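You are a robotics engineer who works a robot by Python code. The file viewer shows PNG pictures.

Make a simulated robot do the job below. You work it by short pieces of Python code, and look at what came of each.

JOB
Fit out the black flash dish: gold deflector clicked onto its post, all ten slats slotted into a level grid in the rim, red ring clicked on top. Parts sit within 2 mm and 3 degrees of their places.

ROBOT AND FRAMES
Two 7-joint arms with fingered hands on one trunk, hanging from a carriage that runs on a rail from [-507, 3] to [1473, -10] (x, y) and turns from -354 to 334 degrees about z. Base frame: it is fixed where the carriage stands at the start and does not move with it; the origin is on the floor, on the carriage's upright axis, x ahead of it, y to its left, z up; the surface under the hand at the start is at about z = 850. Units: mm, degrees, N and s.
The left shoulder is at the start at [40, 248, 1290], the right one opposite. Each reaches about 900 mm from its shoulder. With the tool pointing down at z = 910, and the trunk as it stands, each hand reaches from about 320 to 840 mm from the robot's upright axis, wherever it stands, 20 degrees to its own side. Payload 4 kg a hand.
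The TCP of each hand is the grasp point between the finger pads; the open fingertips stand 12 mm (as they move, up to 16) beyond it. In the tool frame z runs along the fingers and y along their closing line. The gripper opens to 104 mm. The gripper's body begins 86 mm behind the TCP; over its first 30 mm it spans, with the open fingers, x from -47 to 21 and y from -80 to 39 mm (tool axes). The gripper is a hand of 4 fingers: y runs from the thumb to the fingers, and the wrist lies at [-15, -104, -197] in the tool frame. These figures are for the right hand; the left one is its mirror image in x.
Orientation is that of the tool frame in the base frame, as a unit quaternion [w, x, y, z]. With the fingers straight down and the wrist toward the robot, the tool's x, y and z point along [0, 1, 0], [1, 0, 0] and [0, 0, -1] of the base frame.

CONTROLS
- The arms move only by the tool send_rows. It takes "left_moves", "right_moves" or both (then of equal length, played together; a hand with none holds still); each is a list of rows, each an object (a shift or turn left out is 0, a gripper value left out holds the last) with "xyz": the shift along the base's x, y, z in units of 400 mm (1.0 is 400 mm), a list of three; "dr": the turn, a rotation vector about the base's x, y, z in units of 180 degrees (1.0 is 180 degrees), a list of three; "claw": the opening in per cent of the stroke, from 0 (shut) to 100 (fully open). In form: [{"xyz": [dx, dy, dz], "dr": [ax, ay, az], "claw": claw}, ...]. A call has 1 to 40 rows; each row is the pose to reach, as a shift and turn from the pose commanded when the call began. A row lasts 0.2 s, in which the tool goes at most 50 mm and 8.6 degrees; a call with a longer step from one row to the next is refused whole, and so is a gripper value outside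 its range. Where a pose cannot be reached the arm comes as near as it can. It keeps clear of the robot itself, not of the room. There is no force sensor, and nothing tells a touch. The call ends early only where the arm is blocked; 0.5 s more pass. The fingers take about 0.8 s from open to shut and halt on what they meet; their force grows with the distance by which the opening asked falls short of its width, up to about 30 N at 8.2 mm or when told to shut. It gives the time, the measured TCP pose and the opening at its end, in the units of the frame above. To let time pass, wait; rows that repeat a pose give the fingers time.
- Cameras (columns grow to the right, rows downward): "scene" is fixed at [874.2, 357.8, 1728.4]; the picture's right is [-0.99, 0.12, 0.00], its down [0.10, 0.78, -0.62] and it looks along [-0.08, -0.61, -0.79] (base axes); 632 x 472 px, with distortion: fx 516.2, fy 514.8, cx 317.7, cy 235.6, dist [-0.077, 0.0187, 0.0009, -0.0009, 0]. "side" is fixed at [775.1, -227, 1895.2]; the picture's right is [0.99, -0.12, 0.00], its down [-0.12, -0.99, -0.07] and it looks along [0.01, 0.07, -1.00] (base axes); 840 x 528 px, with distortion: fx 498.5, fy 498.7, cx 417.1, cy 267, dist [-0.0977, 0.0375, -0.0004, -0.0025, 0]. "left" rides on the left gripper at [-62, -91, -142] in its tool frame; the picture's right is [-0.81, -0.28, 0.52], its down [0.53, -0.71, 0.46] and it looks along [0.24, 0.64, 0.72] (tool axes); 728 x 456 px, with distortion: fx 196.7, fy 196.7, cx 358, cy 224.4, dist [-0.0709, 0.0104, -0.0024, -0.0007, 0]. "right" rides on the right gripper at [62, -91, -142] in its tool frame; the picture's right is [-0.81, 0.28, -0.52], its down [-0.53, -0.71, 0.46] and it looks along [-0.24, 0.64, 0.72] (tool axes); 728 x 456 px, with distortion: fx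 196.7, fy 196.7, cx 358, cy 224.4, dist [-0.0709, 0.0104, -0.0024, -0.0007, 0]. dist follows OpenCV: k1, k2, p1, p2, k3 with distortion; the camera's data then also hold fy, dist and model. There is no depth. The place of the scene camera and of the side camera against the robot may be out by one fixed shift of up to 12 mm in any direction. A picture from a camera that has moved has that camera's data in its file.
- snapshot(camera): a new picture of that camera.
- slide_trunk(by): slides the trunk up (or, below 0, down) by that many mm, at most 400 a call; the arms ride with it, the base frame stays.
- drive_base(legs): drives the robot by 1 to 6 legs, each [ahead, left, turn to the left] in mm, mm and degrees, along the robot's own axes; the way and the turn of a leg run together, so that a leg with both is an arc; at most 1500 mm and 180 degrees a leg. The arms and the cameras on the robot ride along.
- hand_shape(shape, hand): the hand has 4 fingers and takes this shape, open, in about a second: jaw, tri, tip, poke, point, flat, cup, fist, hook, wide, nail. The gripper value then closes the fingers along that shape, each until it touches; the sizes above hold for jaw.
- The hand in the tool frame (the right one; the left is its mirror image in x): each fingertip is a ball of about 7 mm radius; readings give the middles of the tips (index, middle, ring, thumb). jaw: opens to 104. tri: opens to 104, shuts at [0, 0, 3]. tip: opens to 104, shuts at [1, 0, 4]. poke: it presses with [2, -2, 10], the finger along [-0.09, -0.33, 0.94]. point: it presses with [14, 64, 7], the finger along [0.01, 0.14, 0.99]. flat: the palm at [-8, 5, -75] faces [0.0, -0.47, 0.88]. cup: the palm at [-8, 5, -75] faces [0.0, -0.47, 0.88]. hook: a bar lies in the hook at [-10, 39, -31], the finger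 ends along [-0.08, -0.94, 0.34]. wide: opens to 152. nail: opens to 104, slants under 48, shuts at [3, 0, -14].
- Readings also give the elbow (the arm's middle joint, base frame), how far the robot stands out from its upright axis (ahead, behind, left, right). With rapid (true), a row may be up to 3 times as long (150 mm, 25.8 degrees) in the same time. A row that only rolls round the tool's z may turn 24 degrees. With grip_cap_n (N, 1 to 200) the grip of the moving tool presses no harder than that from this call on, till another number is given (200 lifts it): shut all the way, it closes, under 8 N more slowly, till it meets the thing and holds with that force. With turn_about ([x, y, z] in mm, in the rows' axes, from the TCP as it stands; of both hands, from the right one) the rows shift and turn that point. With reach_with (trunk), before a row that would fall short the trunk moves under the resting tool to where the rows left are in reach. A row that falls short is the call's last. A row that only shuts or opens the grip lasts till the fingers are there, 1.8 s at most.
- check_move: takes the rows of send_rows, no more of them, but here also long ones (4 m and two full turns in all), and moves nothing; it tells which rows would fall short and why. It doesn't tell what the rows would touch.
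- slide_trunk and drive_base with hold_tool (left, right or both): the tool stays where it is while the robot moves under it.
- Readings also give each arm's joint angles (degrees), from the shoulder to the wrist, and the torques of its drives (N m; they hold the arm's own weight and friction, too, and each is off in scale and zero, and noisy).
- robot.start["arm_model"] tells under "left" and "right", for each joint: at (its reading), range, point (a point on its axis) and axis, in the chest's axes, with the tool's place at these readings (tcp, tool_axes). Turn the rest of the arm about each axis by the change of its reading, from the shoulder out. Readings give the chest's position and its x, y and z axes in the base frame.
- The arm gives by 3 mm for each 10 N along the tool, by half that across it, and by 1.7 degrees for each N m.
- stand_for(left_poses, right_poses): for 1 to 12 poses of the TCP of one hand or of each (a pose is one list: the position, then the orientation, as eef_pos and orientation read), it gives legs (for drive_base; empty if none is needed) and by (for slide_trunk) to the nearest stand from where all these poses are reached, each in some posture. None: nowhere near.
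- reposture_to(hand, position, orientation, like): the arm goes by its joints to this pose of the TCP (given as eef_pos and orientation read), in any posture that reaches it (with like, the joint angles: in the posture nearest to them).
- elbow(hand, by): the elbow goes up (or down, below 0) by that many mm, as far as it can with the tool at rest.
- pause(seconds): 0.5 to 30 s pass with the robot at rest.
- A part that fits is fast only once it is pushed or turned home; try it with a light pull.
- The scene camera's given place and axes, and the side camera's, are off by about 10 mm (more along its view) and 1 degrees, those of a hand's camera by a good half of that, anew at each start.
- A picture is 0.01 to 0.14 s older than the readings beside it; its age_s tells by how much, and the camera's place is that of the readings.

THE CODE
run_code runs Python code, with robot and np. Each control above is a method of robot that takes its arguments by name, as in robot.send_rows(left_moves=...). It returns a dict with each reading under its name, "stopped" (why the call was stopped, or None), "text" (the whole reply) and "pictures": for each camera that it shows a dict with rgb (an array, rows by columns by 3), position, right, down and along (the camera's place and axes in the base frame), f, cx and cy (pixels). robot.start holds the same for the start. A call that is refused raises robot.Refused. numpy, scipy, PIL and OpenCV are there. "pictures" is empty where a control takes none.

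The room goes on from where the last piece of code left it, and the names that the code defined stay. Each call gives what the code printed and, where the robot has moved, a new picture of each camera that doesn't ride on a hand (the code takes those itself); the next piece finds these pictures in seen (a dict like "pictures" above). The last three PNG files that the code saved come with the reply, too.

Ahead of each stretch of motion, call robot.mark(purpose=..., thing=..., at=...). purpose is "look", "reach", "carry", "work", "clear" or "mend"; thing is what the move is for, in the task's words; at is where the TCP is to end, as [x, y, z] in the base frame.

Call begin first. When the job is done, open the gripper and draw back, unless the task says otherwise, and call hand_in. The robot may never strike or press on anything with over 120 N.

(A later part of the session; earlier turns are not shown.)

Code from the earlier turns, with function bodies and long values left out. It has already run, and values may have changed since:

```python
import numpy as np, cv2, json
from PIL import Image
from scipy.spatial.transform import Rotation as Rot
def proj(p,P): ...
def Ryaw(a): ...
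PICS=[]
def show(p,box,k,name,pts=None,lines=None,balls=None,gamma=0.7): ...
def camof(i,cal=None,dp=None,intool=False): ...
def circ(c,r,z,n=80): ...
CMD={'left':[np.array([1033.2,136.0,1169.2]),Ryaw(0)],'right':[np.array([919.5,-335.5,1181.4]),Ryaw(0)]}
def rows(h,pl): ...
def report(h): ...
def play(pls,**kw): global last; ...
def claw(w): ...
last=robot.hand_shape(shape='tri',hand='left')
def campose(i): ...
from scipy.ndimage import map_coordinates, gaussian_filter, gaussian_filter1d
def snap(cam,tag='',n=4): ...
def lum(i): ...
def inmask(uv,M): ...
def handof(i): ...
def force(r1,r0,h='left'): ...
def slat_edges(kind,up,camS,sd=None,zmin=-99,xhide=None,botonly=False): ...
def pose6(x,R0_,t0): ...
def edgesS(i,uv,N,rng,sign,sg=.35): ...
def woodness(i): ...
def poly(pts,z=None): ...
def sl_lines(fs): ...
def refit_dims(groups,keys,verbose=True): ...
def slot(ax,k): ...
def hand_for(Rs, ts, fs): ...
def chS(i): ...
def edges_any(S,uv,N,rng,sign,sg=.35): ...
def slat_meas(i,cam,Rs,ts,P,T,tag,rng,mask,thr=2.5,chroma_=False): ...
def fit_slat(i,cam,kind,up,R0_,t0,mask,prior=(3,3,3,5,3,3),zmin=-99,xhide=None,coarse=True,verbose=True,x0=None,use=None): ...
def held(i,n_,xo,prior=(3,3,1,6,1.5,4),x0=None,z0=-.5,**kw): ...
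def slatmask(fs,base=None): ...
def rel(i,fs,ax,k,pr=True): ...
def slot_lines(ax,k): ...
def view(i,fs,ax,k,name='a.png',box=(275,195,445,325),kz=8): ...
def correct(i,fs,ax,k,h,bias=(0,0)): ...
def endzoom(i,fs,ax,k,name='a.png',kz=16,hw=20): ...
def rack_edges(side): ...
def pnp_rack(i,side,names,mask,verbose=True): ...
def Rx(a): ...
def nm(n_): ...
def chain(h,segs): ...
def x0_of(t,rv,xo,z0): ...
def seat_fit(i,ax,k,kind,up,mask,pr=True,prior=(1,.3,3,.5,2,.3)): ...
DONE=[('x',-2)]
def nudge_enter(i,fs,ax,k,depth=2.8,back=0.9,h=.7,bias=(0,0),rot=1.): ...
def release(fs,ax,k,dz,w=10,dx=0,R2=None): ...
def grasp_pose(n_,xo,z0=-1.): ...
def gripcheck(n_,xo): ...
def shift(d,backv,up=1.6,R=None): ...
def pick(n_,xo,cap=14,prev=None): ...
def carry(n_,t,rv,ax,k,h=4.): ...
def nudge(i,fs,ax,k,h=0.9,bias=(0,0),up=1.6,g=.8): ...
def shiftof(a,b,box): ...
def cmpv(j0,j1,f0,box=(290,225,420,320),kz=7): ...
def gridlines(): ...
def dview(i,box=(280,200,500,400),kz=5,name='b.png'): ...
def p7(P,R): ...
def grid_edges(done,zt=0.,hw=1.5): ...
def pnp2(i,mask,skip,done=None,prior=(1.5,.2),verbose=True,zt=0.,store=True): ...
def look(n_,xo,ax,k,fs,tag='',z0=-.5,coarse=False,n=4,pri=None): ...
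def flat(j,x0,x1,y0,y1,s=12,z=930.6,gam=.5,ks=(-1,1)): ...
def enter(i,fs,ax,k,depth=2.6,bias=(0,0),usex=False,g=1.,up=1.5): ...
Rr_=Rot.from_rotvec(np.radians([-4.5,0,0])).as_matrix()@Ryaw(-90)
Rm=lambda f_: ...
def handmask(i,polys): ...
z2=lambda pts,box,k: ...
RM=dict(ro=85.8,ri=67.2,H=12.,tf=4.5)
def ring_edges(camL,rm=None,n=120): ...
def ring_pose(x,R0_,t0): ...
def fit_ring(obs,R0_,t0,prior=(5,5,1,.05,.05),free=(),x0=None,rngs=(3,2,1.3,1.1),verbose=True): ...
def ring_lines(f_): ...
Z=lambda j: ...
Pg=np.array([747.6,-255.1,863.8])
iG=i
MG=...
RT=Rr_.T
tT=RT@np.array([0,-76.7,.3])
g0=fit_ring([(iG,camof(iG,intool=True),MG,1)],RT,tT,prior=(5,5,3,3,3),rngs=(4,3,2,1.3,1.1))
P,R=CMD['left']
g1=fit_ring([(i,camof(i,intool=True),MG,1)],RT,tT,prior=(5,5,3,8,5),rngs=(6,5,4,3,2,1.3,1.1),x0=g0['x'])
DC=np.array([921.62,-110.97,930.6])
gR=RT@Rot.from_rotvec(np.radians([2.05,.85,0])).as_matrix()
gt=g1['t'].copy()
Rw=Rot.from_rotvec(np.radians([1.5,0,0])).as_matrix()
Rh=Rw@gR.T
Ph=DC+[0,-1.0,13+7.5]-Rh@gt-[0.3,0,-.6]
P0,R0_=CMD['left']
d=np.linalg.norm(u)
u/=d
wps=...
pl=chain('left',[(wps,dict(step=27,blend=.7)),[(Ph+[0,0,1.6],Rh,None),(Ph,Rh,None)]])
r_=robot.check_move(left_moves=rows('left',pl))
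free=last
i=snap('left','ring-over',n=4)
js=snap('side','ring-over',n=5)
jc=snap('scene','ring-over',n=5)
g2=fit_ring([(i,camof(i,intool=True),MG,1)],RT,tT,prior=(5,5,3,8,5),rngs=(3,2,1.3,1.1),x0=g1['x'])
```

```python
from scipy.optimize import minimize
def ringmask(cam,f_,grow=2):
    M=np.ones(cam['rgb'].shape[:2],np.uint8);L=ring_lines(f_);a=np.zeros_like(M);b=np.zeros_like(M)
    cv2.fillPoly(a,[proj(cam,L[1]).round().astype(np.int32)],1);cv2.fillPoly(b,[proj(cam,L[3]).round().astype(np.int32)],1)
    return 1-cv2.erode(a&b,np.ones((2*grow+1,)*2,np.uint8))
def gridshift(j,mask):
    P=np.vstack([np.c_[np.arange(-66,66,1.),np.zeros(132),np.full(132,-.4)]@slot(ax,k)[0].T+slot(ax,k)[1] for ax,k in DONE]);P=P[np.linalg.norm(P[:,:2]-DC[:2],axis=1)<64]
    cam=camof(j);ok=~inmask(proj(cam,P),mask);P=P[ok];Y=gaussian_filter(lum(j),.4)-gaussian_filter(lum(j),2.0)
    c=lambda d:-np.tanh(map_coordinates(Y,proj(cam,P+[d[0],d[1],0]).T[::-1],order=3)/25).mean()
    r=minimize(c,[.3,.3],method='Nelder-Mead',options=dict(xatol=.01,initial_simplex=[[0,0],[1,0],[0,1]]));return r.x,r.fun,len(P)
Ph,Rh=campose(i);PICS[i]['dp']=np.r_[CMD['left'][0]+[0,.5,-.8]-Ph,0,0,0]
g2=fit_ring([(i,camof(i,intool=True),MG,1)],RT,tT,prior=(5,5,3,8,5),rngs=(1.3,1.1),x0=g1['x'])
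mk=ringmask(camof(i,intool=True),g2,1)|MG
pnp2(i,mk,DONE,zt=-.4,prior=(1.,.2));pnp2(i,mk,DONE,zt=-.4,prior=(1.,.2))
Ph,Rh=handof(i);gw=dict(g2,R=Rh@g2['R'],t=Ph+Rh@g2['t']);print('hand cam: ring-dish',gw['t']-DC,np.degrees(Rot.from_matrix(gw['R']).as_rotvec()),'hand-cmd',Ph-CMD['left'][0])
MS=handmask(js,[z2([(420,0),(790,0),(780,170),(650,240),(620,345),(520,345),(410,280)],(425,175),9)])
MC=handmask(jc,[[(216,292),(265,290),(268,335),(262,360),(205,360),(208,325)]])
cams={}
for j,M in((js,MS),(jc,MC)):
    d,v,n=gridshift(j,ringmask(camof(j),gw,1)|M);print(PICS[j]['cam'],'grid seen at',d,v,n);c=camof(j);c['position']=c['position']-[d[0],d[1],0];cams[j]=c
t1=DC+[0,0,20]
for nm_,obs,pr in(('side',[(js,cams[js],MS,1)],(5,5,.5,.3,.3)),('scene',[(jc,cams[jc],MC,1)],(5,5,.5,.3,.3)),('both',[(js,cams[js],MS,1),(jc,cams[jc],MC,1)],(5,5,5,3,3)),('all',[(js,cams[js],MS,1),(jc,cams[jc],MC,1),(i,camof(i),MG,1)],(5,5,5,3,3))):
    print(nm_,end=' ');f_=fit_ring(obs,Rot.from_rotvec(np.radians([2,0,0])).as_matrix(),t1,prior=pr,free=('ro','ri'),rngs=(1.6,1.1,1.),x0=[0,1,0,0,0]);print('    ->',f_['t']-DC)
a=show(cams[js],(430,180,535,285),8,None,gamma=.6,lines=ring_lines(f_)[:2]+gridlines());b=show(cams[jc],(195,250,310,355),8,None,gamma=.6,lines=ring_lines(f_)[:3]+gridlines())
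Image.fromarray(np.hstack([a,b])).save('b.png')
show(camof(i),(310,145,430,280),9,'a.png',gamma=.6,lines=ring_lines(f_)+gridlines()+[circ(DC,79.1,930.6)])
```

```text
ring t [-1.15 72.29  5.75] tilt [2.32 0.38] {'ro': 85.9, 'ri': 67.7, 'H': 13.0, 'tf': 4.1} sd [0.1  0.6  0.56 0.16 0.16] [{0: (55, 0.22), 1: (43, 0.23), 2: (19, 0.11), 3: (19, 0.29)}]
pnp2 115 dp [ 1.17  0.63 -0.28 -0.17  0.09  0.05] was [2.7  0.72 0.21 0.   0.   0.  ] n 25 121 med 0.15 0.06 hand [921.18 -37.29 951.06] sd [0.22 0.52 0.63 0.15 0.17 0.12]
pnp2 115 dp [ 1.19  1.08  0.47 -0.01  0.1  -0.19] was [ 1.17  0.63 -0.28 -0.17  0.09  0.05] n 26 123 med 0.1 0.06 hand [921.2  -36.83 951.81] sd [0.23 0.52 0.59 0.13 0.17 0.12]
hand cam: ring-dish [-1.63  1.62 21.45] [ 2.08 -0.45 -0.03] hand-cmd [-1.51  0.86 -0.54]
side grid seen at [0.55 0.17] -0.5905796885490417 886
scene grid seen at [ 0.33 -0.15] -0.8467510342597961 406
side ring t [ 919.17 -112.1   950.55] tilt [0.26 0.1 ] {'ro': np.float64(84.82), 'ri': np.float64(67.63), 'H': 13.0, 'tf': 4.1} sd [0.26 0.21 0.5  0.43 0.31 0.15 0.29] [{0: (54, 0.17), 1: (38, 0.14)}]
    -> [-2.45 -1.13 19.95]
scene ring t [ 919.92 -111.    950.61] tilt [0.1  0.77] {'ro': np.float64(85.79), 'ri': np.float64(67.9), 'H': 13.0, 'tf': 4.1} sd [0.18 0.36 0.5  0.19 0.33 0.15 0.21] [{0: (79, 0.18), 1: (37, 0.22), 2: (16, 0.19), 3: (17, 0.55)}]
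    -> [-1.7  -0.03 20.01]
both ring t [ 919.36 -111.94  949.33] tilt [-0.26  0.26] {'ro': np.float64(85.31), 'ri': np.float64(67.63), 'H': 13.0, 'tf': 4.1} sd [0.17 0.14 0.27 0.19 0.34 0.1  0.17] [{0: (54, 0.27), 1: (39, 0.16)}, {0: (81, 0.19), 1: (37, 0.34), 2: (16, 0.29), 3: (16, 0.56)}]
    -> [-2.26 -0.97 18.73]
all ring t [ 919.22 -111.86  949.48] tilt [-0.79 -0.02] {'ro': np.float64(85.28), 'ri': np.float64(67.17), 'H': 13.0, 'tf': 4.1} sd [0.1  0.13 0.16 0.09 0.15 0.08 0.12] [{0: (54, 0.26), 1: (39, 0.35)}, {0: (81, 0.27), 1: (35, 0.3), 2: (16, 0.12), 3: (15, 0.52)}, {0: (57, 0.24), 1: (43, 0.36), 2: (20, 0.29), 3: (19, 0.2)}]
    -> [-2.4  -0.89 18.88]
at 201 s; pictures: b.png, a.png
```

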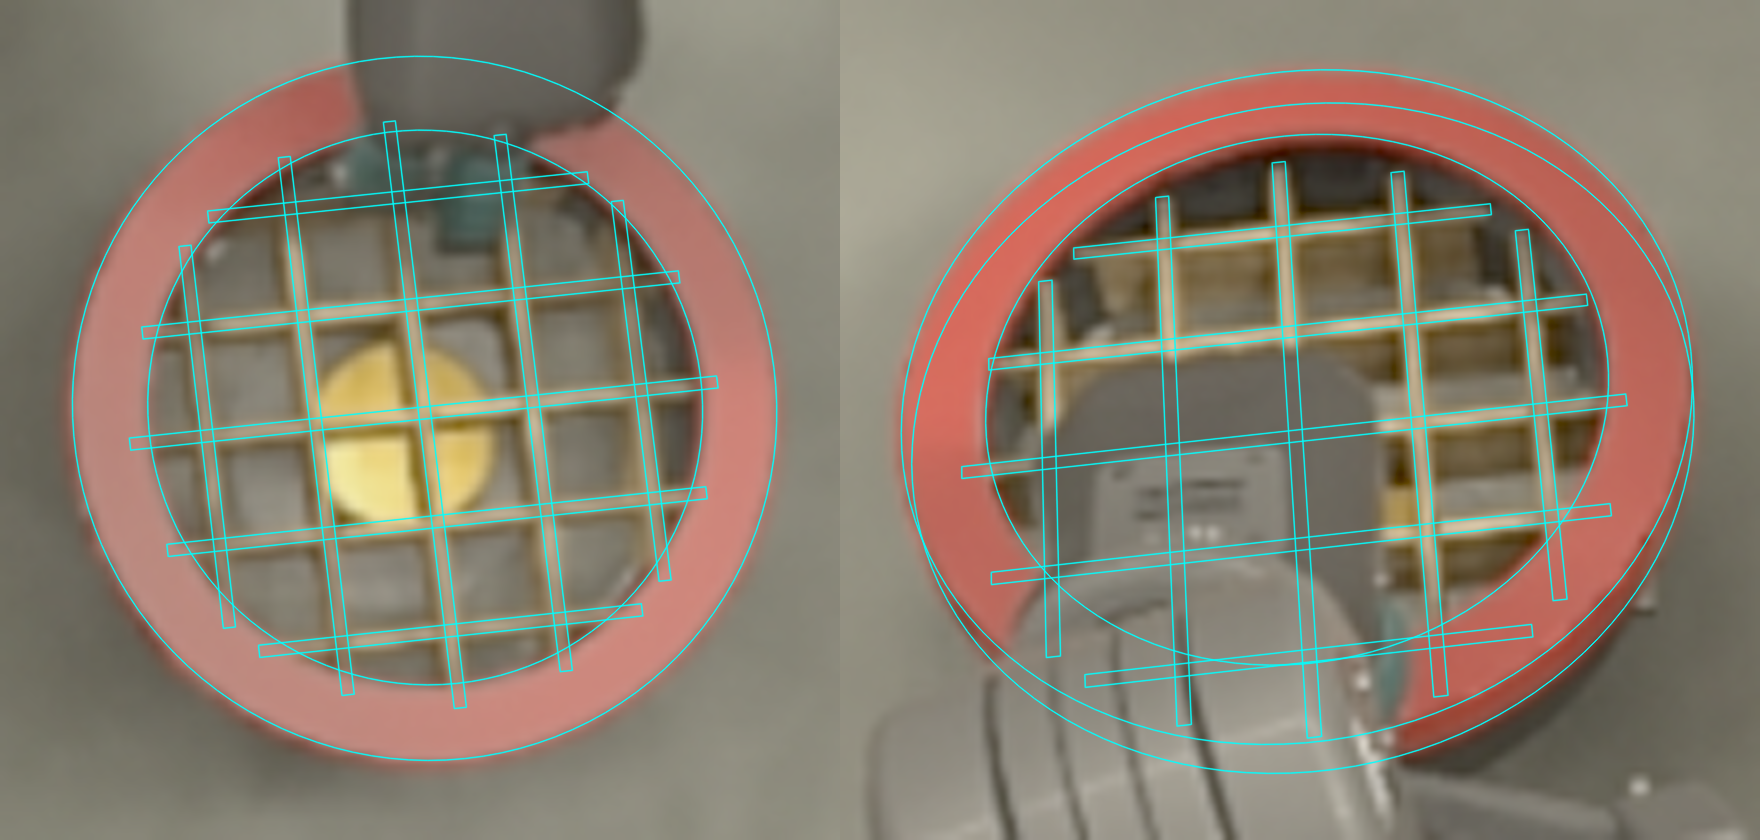

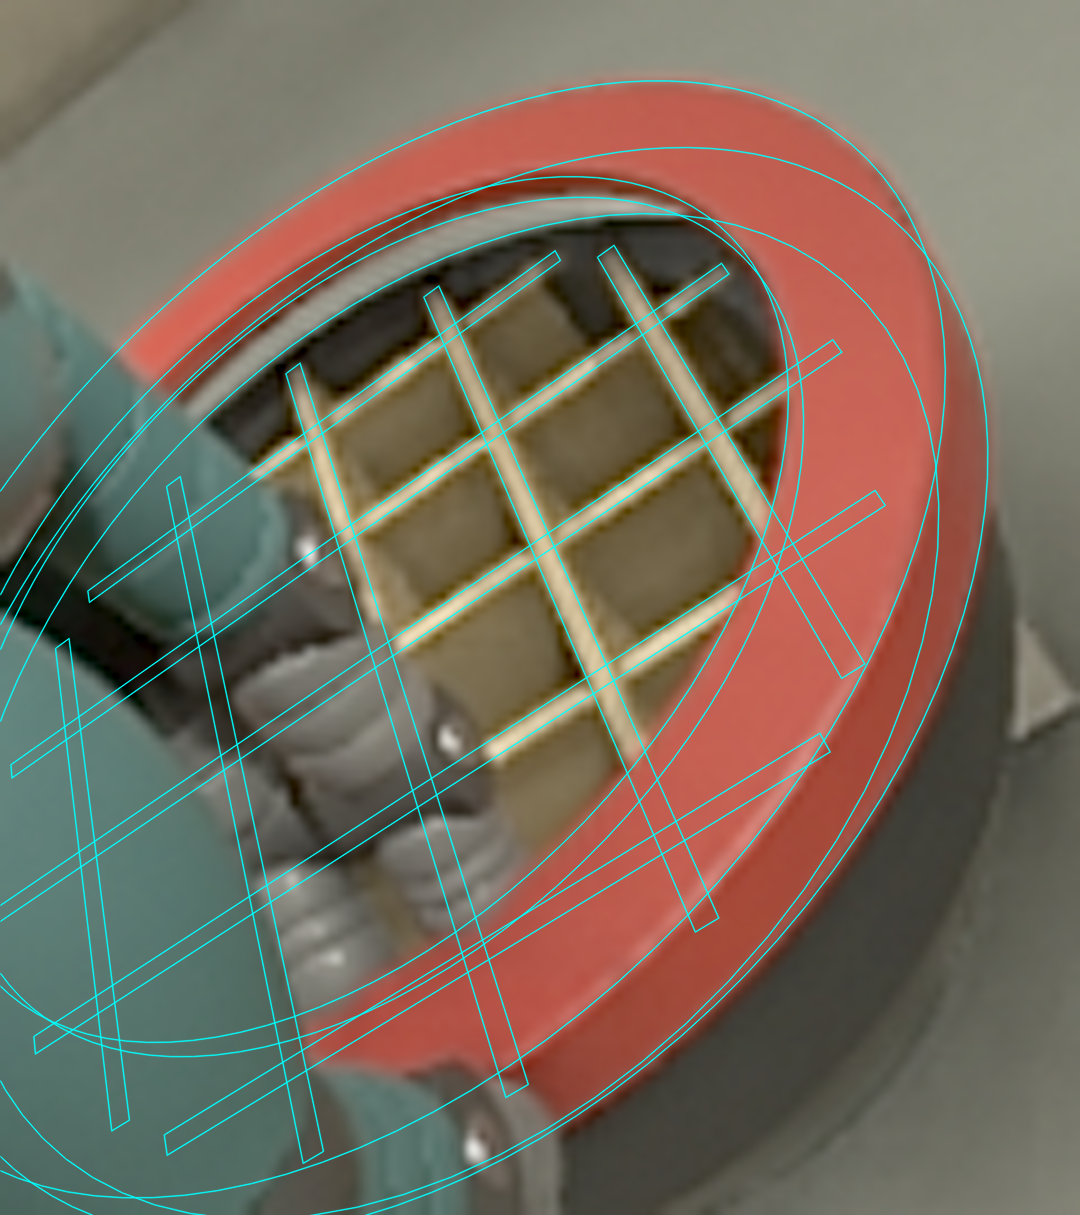

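```python
def ringlook(tag='',h=12,tilt=1.5):
    global i,js,jc,g2,cams
    i=snap('left',tag,n=4);js=snap('side',tag,n=4);jc=snap('scene',tag,n=4)
    Ph,Rh=campose(i);PICS[i]['dp']=np.r_[CMD['left'][0]+[-1,.7,-.8]-Ph,0,0,0]
    g2=fit_ring([(i,camof(i,intool=True),MG,1)],RT,tT,prior=(5,5,3,8,5),rngs=(3,2,1.3,1.1),x0=g2['x'])
    mk=ringmask(camof(i,intool=True),g2,1)|MG
    pnp2(i,mk,DONE,zt=-.4,prior=(1.,.2),verbose=False);pnp2(i,mk,DONE,zt=-.4,prior=(1.,.2))
    Ph,Rh=handof(i);gw=dict(g2,R=Rh@g2['R'],t=Ph+Rh@g2['t']);print('hand cam: ring-dish',gw['t']-DC,np.degrees(Rot.from_matrix(gw['R']).as_rotvec()),'hand-cmd',Ph-CMD['left'][0])
    for j,j0 in((js,CS),(jc,CC)): cams[j]=dict(camof(j),position=cams[j0]['position'])
    t1=DC+[0,0,h]
    for nm_,obs,pr in(('both',[(js,cams[js],MS,1),(jc,cams[jc],MC,1)],(5,5,5,3,3)),('all',[(js,cams[js],MS,1),(jc,cams[jc],MC,1),(i,camof(i),MG,1)],(5,5,5,3,3))):
        f_=fit_ring(obs,np.eye(3),t1,prior=pr,free=('ro','ri'),rngs=(1.6,1.1,1.),x0=[0,0,0,tilt,0],verbose=False);print(nm_,'->',f_['t']-DC,'tilt',f_['x'][3:5])
    show(camof(i),(310,145,430,280),9,'a.png',gamma=.6,lines=ring_lines(f_)[:3]+[circ(DC,79.1,930.6)]);return f_
CS,CC=js,jc
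robot.mark(purpose='work',thing='red ring',at=[924.,-37.5,940.])
P,R=CMD['left']
play({'left':[(P+[1.3,-.3,-1.2],R,None),(P+[1.75,-.4,-2.8],R,None),(P+[1.75,-.4,-4.3],R,None),(P+[1.75,-.4,-5.6],R,None)]});print(force(last,free))
f_=ringlook('ring-hook',13.5)
```

```text
left t 201.7 stop None cmd [924.46 -38.1  946.75] err [-0.06  0.5  -1.75] rot [ 0.35 -0.06  0.16] w 11.6
   tips [[-9.4, 10.9, 4.0], [8.6, 12.9, 4.2], [24.9, -4.5, -66.1], [0.0, -14.9, 3.5]] q [61.9, 38.9, -87.4, 119.0, 71.5, -46.2, -13.3] tq [13.51, -0.66, 7.95, 3.35, 0.1, 1.0, 0.17] elb [848.9, 420.1, 1161.4]
[ 0.44 -1.05 -1.01]
ring t [-1.05 72.25  6.  ] tilt [2.49 0.45] {'ro': 85.9, 'ri': 67.7, 'H': 13.0, 'tf': 4.1} sd [0.11 0.63 0.61 0.17 0.19] [{0: (55, 0.24), 1: (43, 0.3), 2: (19, 0.06), 3: (19, 0.16)}]
numpy/_core/fromnumeric.py:3860: RuntimeWarning: Mean of empty slice.
  return _methods._mean(a, axis=axis, dtype=dtype,
numpy/_core/_methods.py:144: RuntimeWarning: invalid value encountered in scalar divide
  ret = ret.dtype.type(ret / rcount)
pnp2 118 dp [ 0.62  1.39 -0.34  0.28  0.07 -0.15] was [ 0.62  1.39 -0.34  0.28  0.07 -0.15] n 0 130 med nan 0.06 hand [923.22 -37.3  946.01] sd [0.2  0.55 0.65 0.18 0.18 0.11]
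hand cam: ring-dish [ 0.56  1.17 15.07] [ 2.5  -0.44  0.02] hand-cmd [-1.23  0.79 -0.75]
both -> [ 0.02 -1.3  12.52] tilt [1.57 0.48]
all -> [-0.06 -1.46 12.19] tilt [1.65 0.19]
at 202 s; pictures: scene, side, a.png
```

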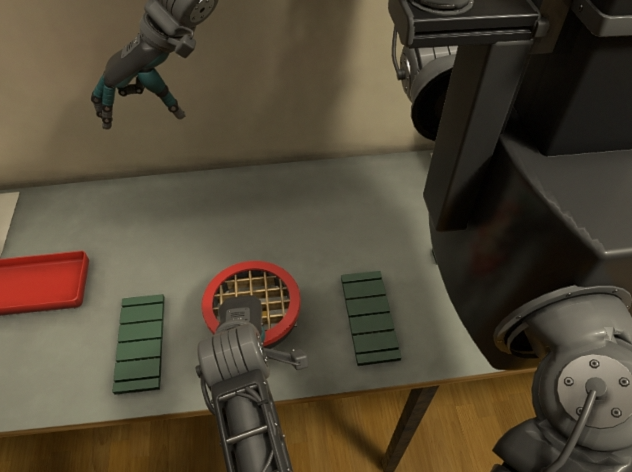

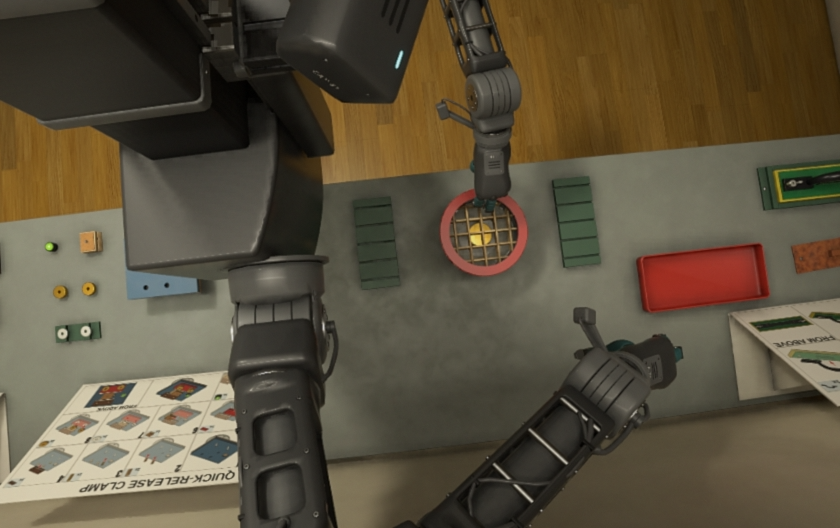

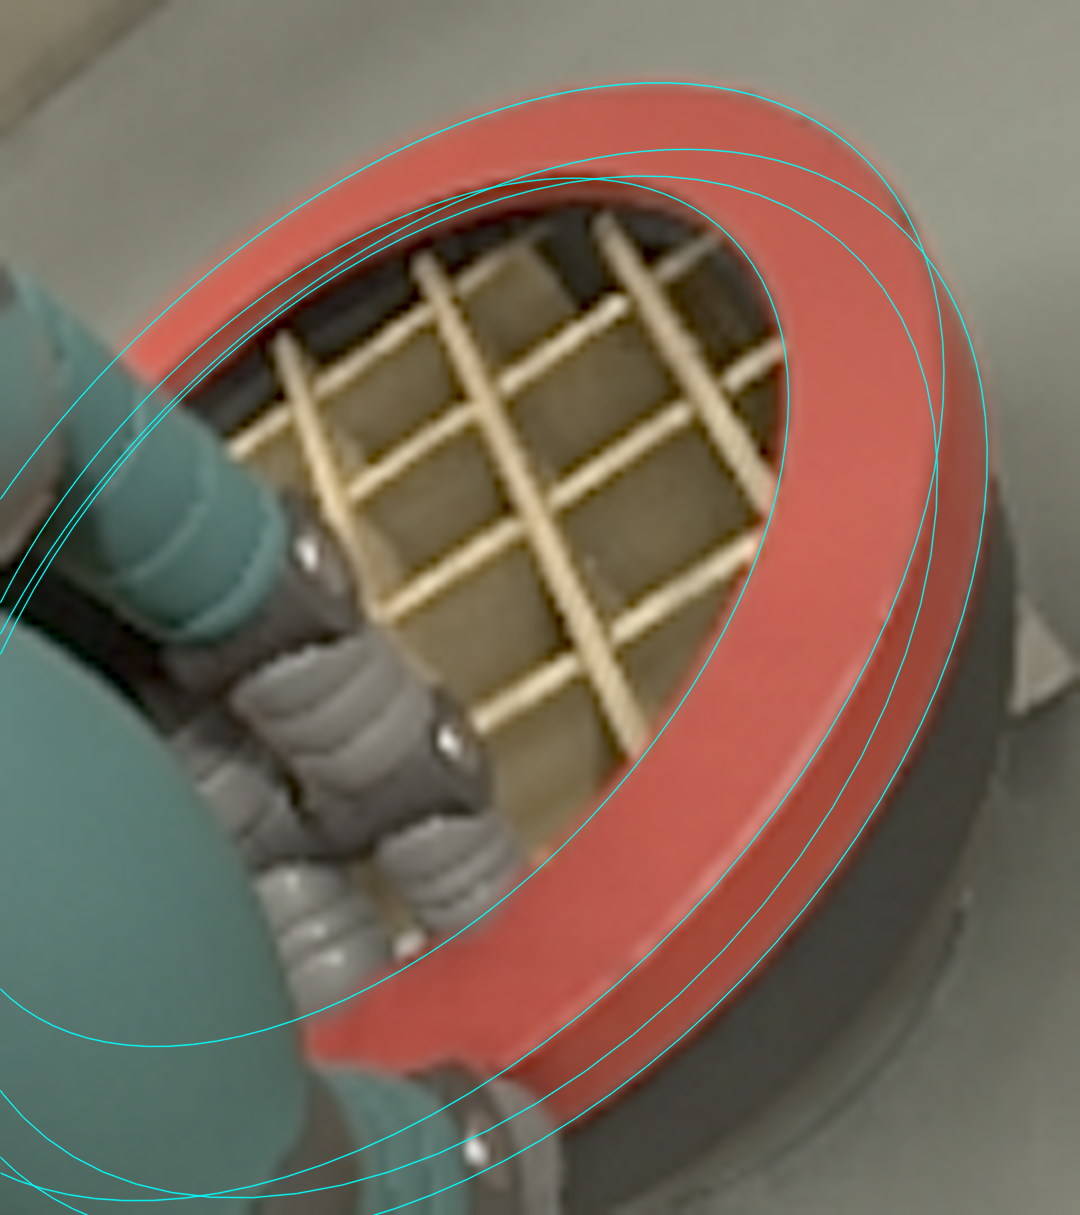

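```python
P,R=CMD['left']
play({'left':[(P+[0,.8,-.6],R,None),(P+[0,1.05,-1.8],R,None),(P+[0,1.05,-3.2],R,None),(P+[0,1.05,-4.5],R,None)]});print(force(last,free))
f_=ringlook('ring-on',8.5)
```

```text
left t 203.0 stop None cmd [924.46 -37.05 942.25] err [ 0.04  1.65 -1.05] rot [ 0.35 -0.07  0.05] w 11.3
   tips [[-7.9, 11.7, 4.0], [10.3, 12.8, 3.5], [25.3, -3.7, -64.6], [0.0, -14.9, 3.5]] q [62.5, 39.1, -88.6, 118.7, 71.6, -45.3, -13.5] tq [13.51, 0.3, 8.04, 3.8, 0.06, 1.06, 0.22] elb [850.5, 424.2, 1166.7]
[ 0.3  -0.31  0.03]
ring t [-0.7  72.97  7.15] tilt [2.33 0.5 ] {'ro': 85.9, 'ri': 67.7, 'H': 13.0, 'tf': 4.1} sd [0.1  0.6  0.57 0.16 0.18] [{0: (55, 0.2), 1: (45, 0.26), 2: (19, 0.08), 3: (19, 0.28)}]
pnp2 121 dp [ 0.59  0.9   0.47  0.1   0.09 -0.22] was [ 0.59  0.9   0.47  0.1   0.09 -0.22] n 0 122 med nan 0.07 hand [923.36 -36.65 941.14] sd [0.19 0.54 0.57 0.15 0.19 0.12]
hand cam: ring-dish [0.94 1.01 9.26] [ 2.23 -0.33 -0.07] hand-cmd [-1.1   0.4  -1.11]
both -> [ 0.62 -0.11  7.62] tilt [1.51 0.77]
all -> [ 0.45 -0.27  7.74] tilt [1.69 0.17]
at 203 s; pictures: scene, side, a.png
```

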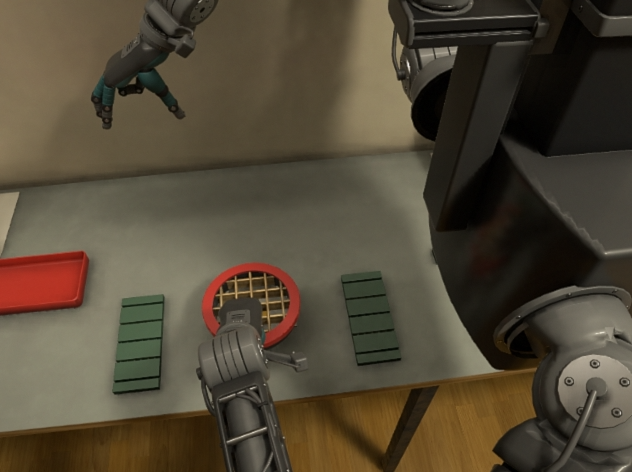

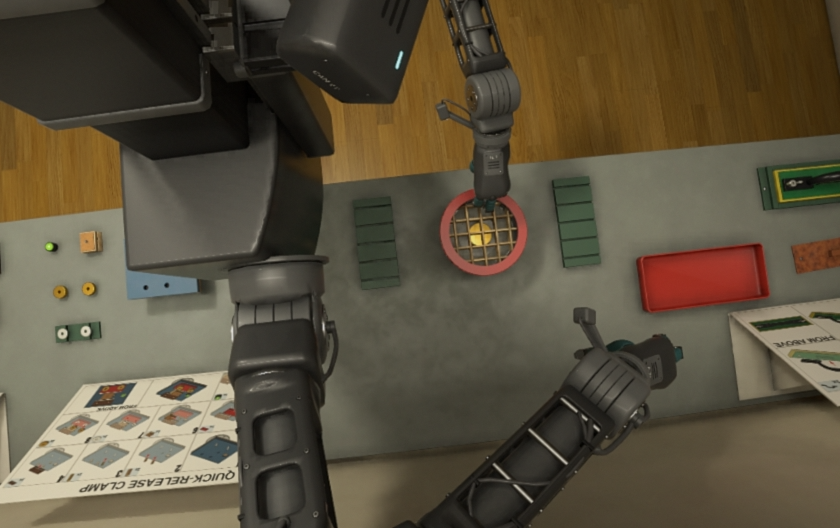

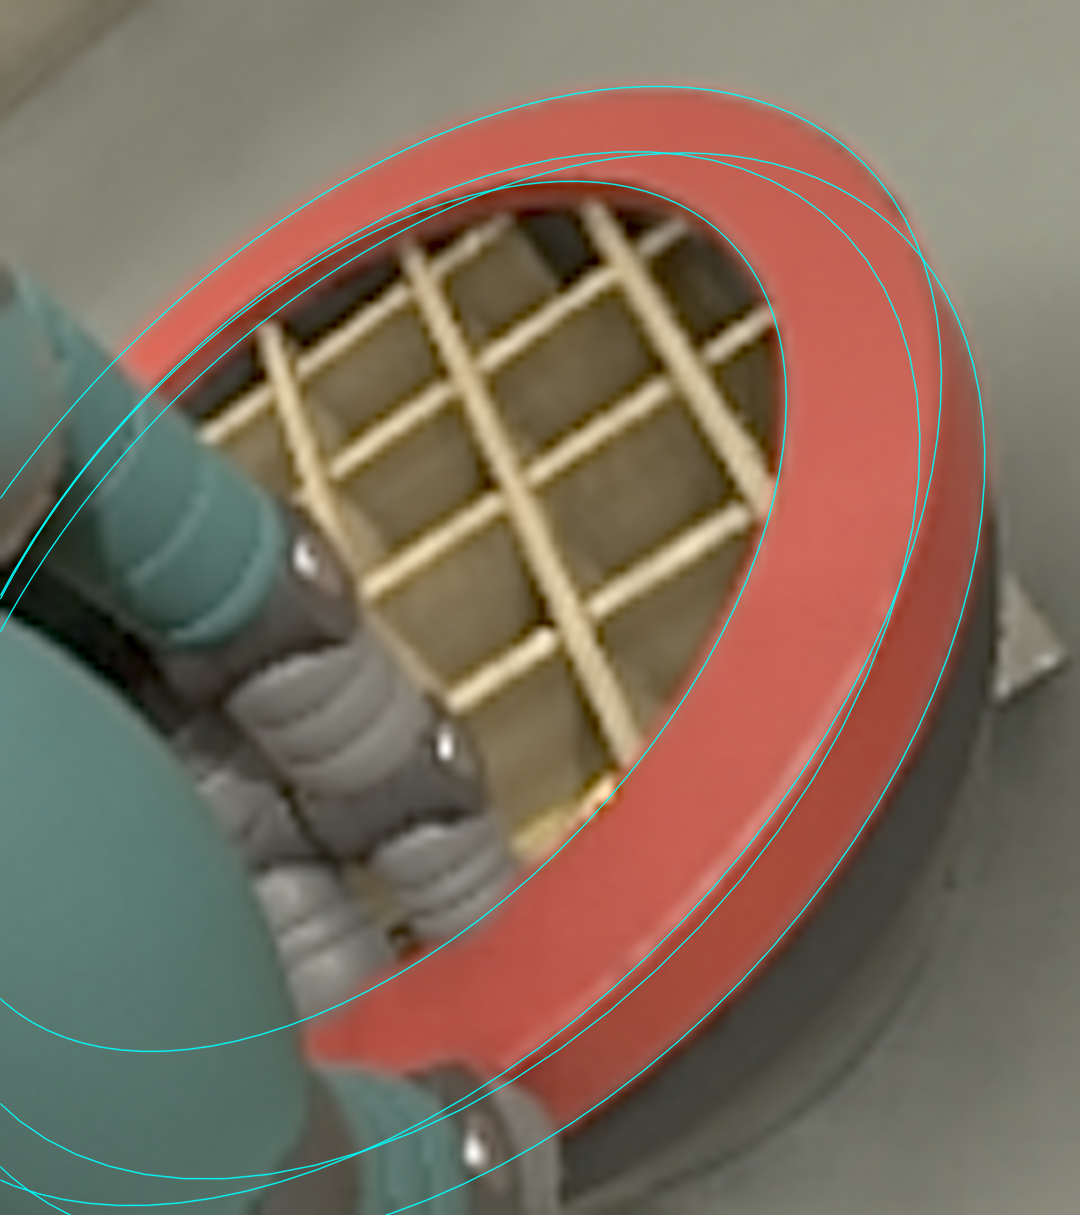

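```python
P,R=CMD['left']
play({'left':[(P+[0,0,-1],R,None),(P+[0,0,-1],R,claw(24))]});print(force(last,free))
i=snap('left','ring-rel',n=4);js=snap('side','',n=4);jc=snap('scene','',n=4)
Ph,Rh=campose(i);PICS[i]['dp']=np.r_[CMD['left'][0]+[-1,.5,-1]-Ph,0,0,0]
MO=MG|handmask(i,[z2([(480,380),(620,380),(740,600),(700,720),(560,700)],(250,130),6),z2([(560,780),(760,800),(780,980),(560,1020)],(250,130),6)])
def ringsit(i,js,jc,mh,ms,mc,h=5):
    f0=dict(R=np.eye(3),t=DC+[0,0,h],rm=RM);mk=ringmask(camof(i),f0,2)|mh
    pnp2(i,mk,DONE,zt=-.4,prior=(1.,.2),verbose=False);pnp2(i,mk,DONE,zt=-.4,prior=(1.,.2))
    for j,j0 in((js,CS),(jc,CC)): cams[j]=dict(camof(j),position=cams[j0]['position'])
    for nm_,obs,pr in(('hand',[(i,camof(i),mh,1)],(.3,.3,5,3,3)),('both',[(js,cams[js],ms,1),(jc,cams[jc],mc,1)],(5,5,5,3,3)),('all',[(js,cams[js],ms,1),(jc,cams[jc],mc,1),(i,camof(i),mh,1)],(5,5,5,3,3))):
        f_=fit_ring(obs,np.eye(3),f0['t'],prior=pr,free=('ro','ri'),rngs=(2.5,1.6,1.1,1.),verbose=False);print(nm_,'->',f_['t']-DC,'tilt',f_['x'][3:5])
    return f_
f_=ringsit(i,js,jc,MO,MS,MC)
show(camof(i),(310,145,430,290),9,'a.png',gamma=.6,lines=ring_lines(f_)[:3])
```

```text
left t 204.5 stop None cmd [924.46 -37.05 941.25] err [-2.06  1.05 -1.75] rot [ 0.23 -0.06  0.16] w 23.3
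   tips [[-9.2, 17.8, 4.0], [9.4, 18.7, 3.8], [25.0, -6.6, -54.9], [-0.2, -19.1, 2.7]] q [62.3, 39.1, -88.6, 118.7, 71.5, -45.1, -13.5] tq [13.5, -0.21, 7.39, 3.74, 0.22, 0.81, 0.2] elb [852.3, 425.2, 1163.9]
[-0.51  0.12 -0.63]
pnp2 124 dp [ 0.2   0.39  0.68  0.13  0.08 -0.18] was [ 0.2   0.39  0.68  0.13  0.08 -0.18] n 0 108 med nan 0.07 hand [923.34 -36.1  940.29] sd [0.2  0.53 0.58 0.16 0.19 0.12]
hand -> [0.75 0.18 6.06] tilt [ 0.19 -0.5 ]
both -> [0.02 0.17 5.86] tilt [-0.25  0.34]
all -> [-0.24 -0.11  5.45] tilt [-0.31 -0.17]
at 205 s; pictures: scene, side, a.png
```

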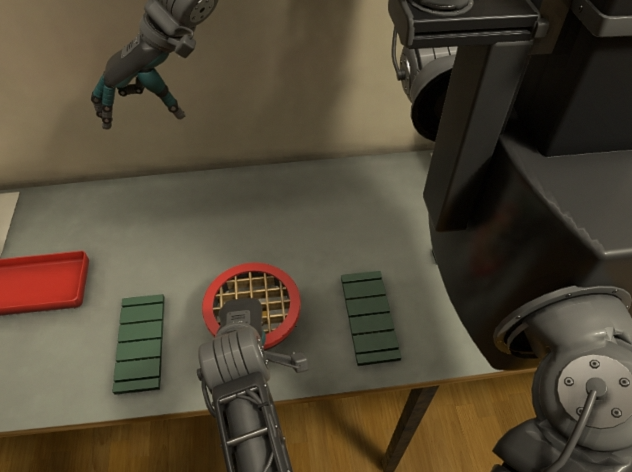

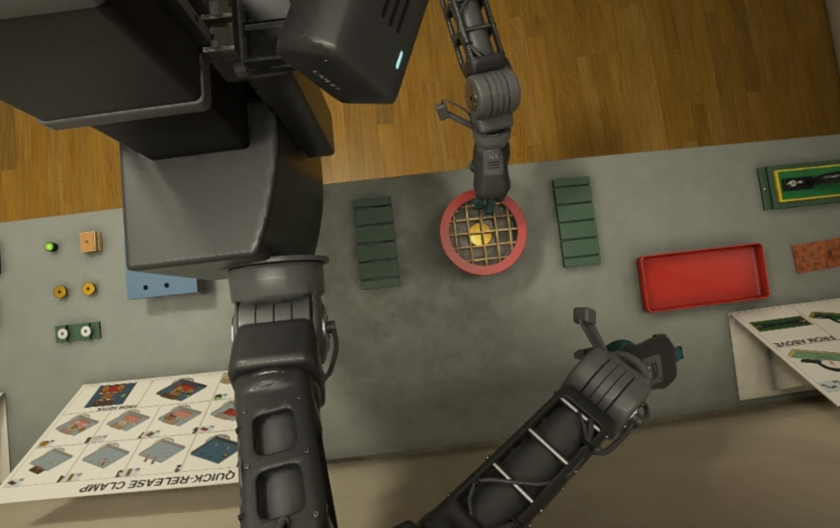

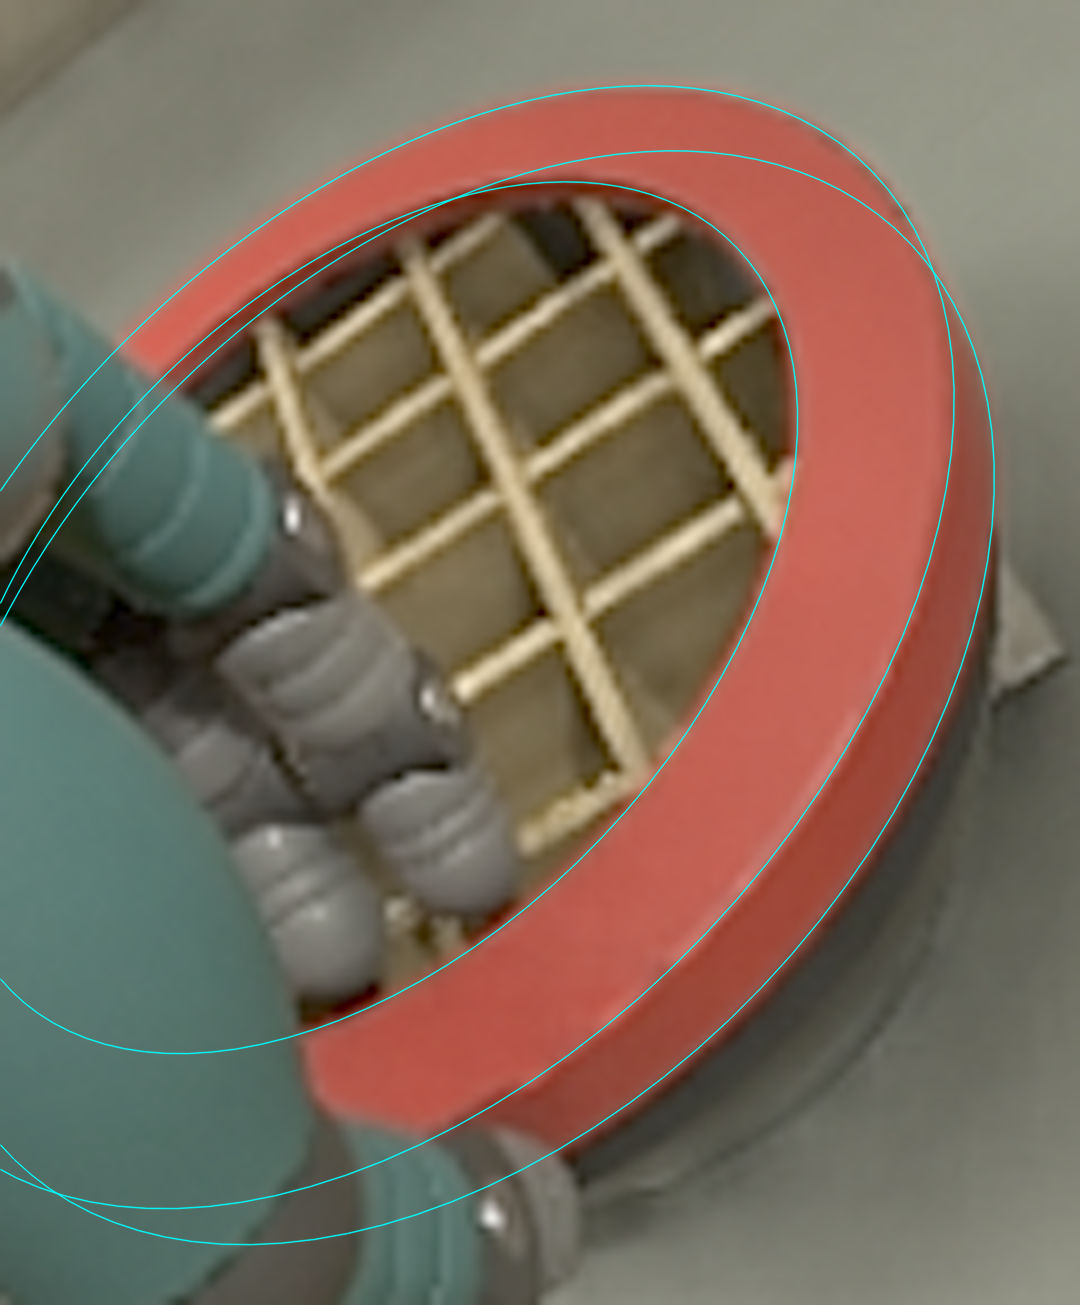

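```python
Rp=Ryaw(-45);P,R=CMD['left'];Pc=np.r_[DC[:2]-Rp[:2,0]*3+[1,-.6],960.]
robot.mark(purpose='work',thing='red ring',at=[float(Pc[0]),float(Pc[1]),932.])
pl=chain('left',[[(P+[0,0,6],R,claw(24)),(P+[0,0,15],R,claw(30))],([(Pc,Rp,100)],dict(step=30))])
r_=robot.check_move(left_moves=rows('left',pl+[(Pc-[0,0,35],Rp,None)]));assert 'every row is in reach' in r_['text'],r_['text']
play({'left':pl})
last=robot.hand_shape(shape='wide',hand='left');report('left');free=last
i=snap('left','wide',n=4)
tips=lambda r=None:np.array((r or last)['left_fingertips'])@CMD['left'][1].T+CMD['left'][0]
print((tips()-DC).round(1),np.linalg.norm((tips()-DC)[:,:2],axis=1))
show(camof(i),(220,130,560,456),4,'a.png',gamma=.6,balls=tips())
```

```text
left t 206.9 stop None cmd [ 920.5  -113.69  960.  ] err [-1.3  -0.21 -0.9 ] rot [ 0.09 -0.21  0.18] w 97.2
   tips [[-8.5, 58.0, 3.2], [8.8, 58.9, 5.0], [25.0, -6.6, -54.9], [-0.1, -60.6, 1.1]] q [55.0, 18.9, -84.7, 119.9, 28.6, -77.0, 52.4] tq [13.39, -2.55, 7.08, 4.54, -0.51, 0.65, 0.11] elb [870.2, 321.0, 1107.3]
left t 207.8 stop None cmd [ 920.5  -113.69  960.  ] err [-1.3  -0.21 -0.8 ] rot [ 0.09 -0.21 -0.08] w 151.9
   tips [[-5.3, 81.7, -13.7], [11.5, 81.9, -12.7], [26.2, 78.8, -14.4], [-1.9, -81.8, -14.9]] q [55.0, 18.9, -84.7, 119.9, 28.6, -76.9, 52.3] tq [13.08, -2.67, 7.34, 4.33, -0.57, 0.63, 0.17] elb [870.8, 320.6, 1110.7]
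[[ 52.9 -64.2  43.1]
 [ 64.9 -52.5  42.1]
 [ 73.1 -39.9  43.8]
 [-60.3  53.8  44.3]] [83.22 83.49 83.31 80.8 ]
at 208 s; pictures: scene, side, a.png
```

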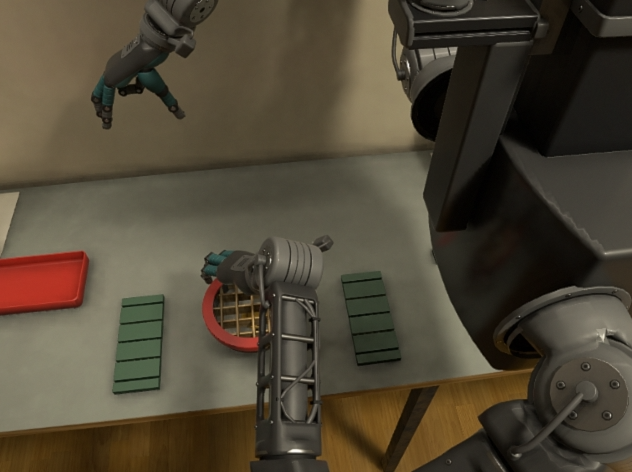

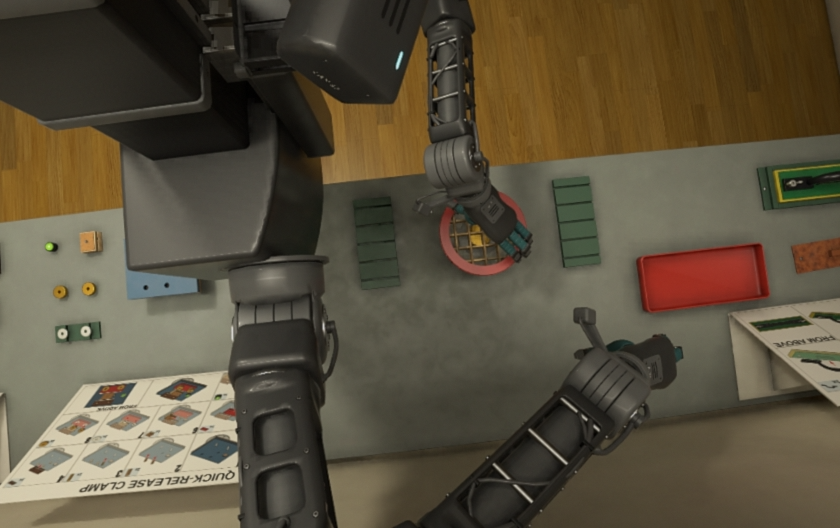

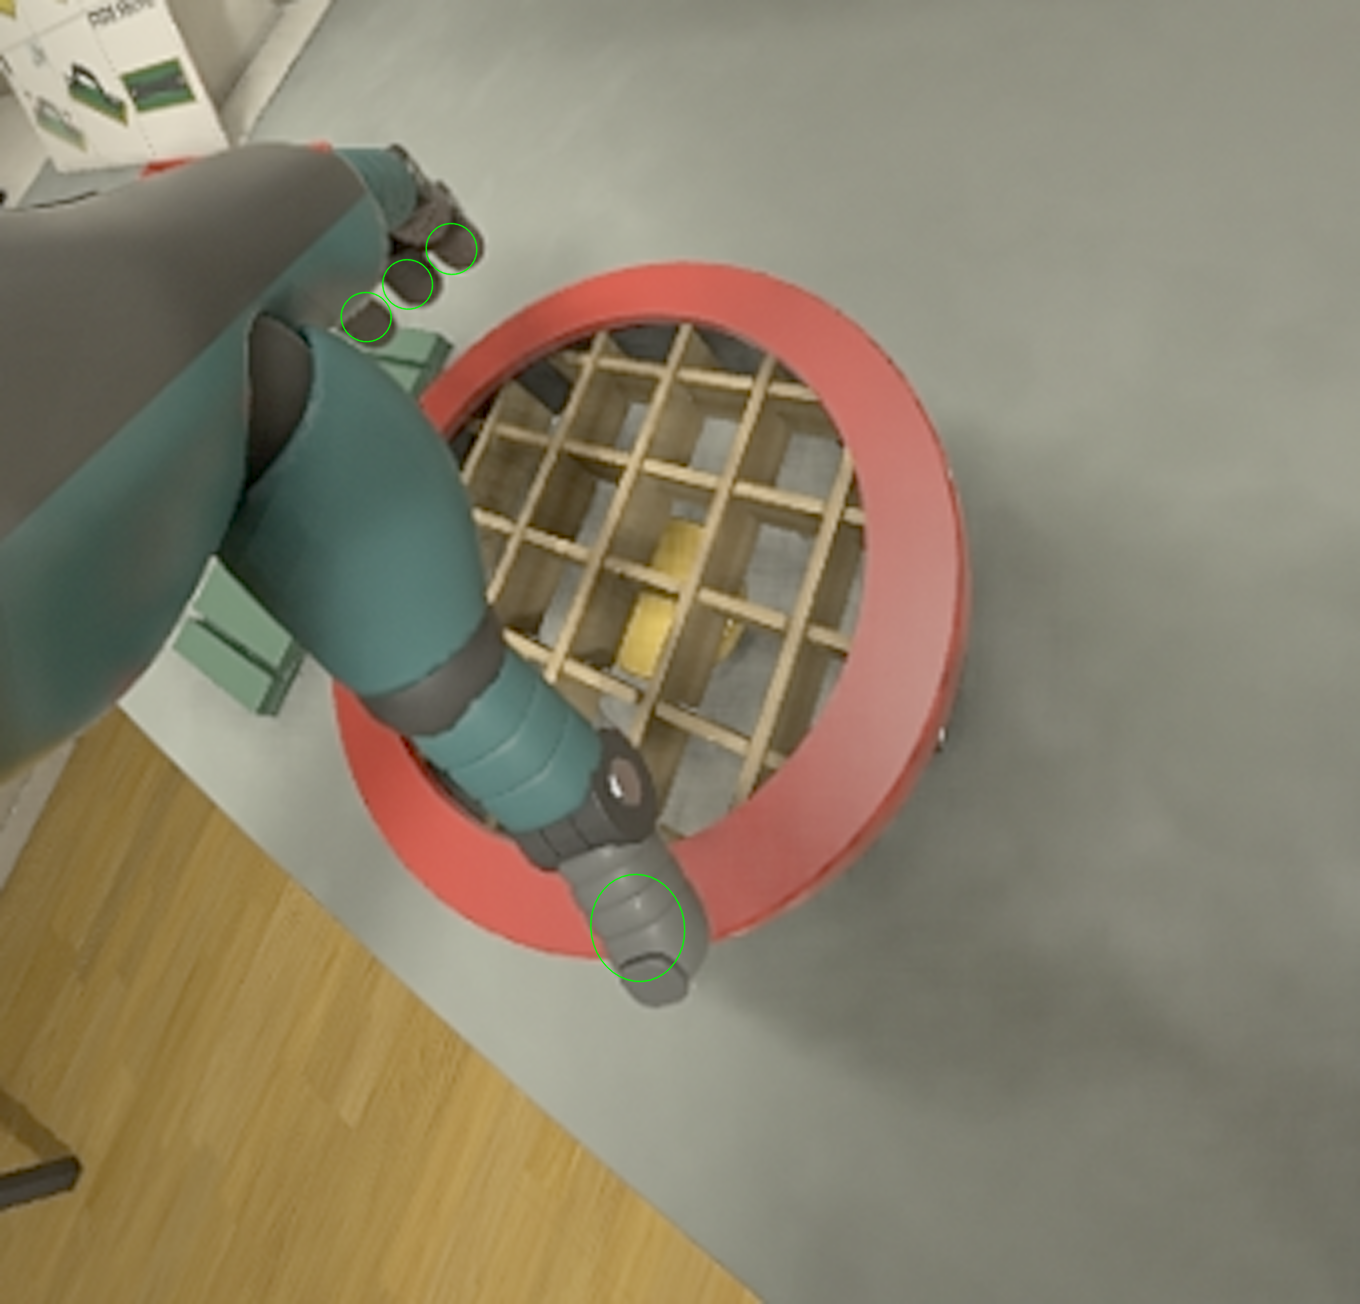

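```python
P,R=CMD['left'];P1=np.r_[P[:2]-R[:2,1]*.3,941.]
play({'left':[(P+[0,0,-6],R,94),(P1+[0,0,5],R,90),(P1,R,90)]},grip_cap_n=200);free=last
print((tips()-DC).round(1),np.linalg.norm((tips()-DC)[:,:2],axis=1))
i=snap('left','wide2',n=4);iW=i
show(camof(i),(280,170,500,420),5,'a.png',gamma=.6,balls=tips())
```

```text
left t 208.9 stop None cmd [ 920.29 -113.48  941.  ] err [-0.29 -2.22 -1.1 ] rot [ 0.09 -0.21 -0.08] w 136.5
   tips [[-5.8, 69.2, -5.3], [11.1, 71.7, -6.0], [26.8, 76.5, -11.2], [0.6, -69.2, -4.1]] q [53.5, 19.2, -86.0, 118.4, 26.5, -74.8, 52.2] tq [13.47, -2.68, 7.34, 4.48, -0.45, 0.51, 0.16] elb [866.9, 320.1, 1104.0]
[[ 43.5 -55.5  15.7]
 [ 57.2 -45.4  16.4]
 [ 71.7 -37.7  21.6]
 [-49.8  46.8  14.5]] [70.55 73.01 80.99 68.4 ]
at 209 s; pictures: scene, side, a.png
```

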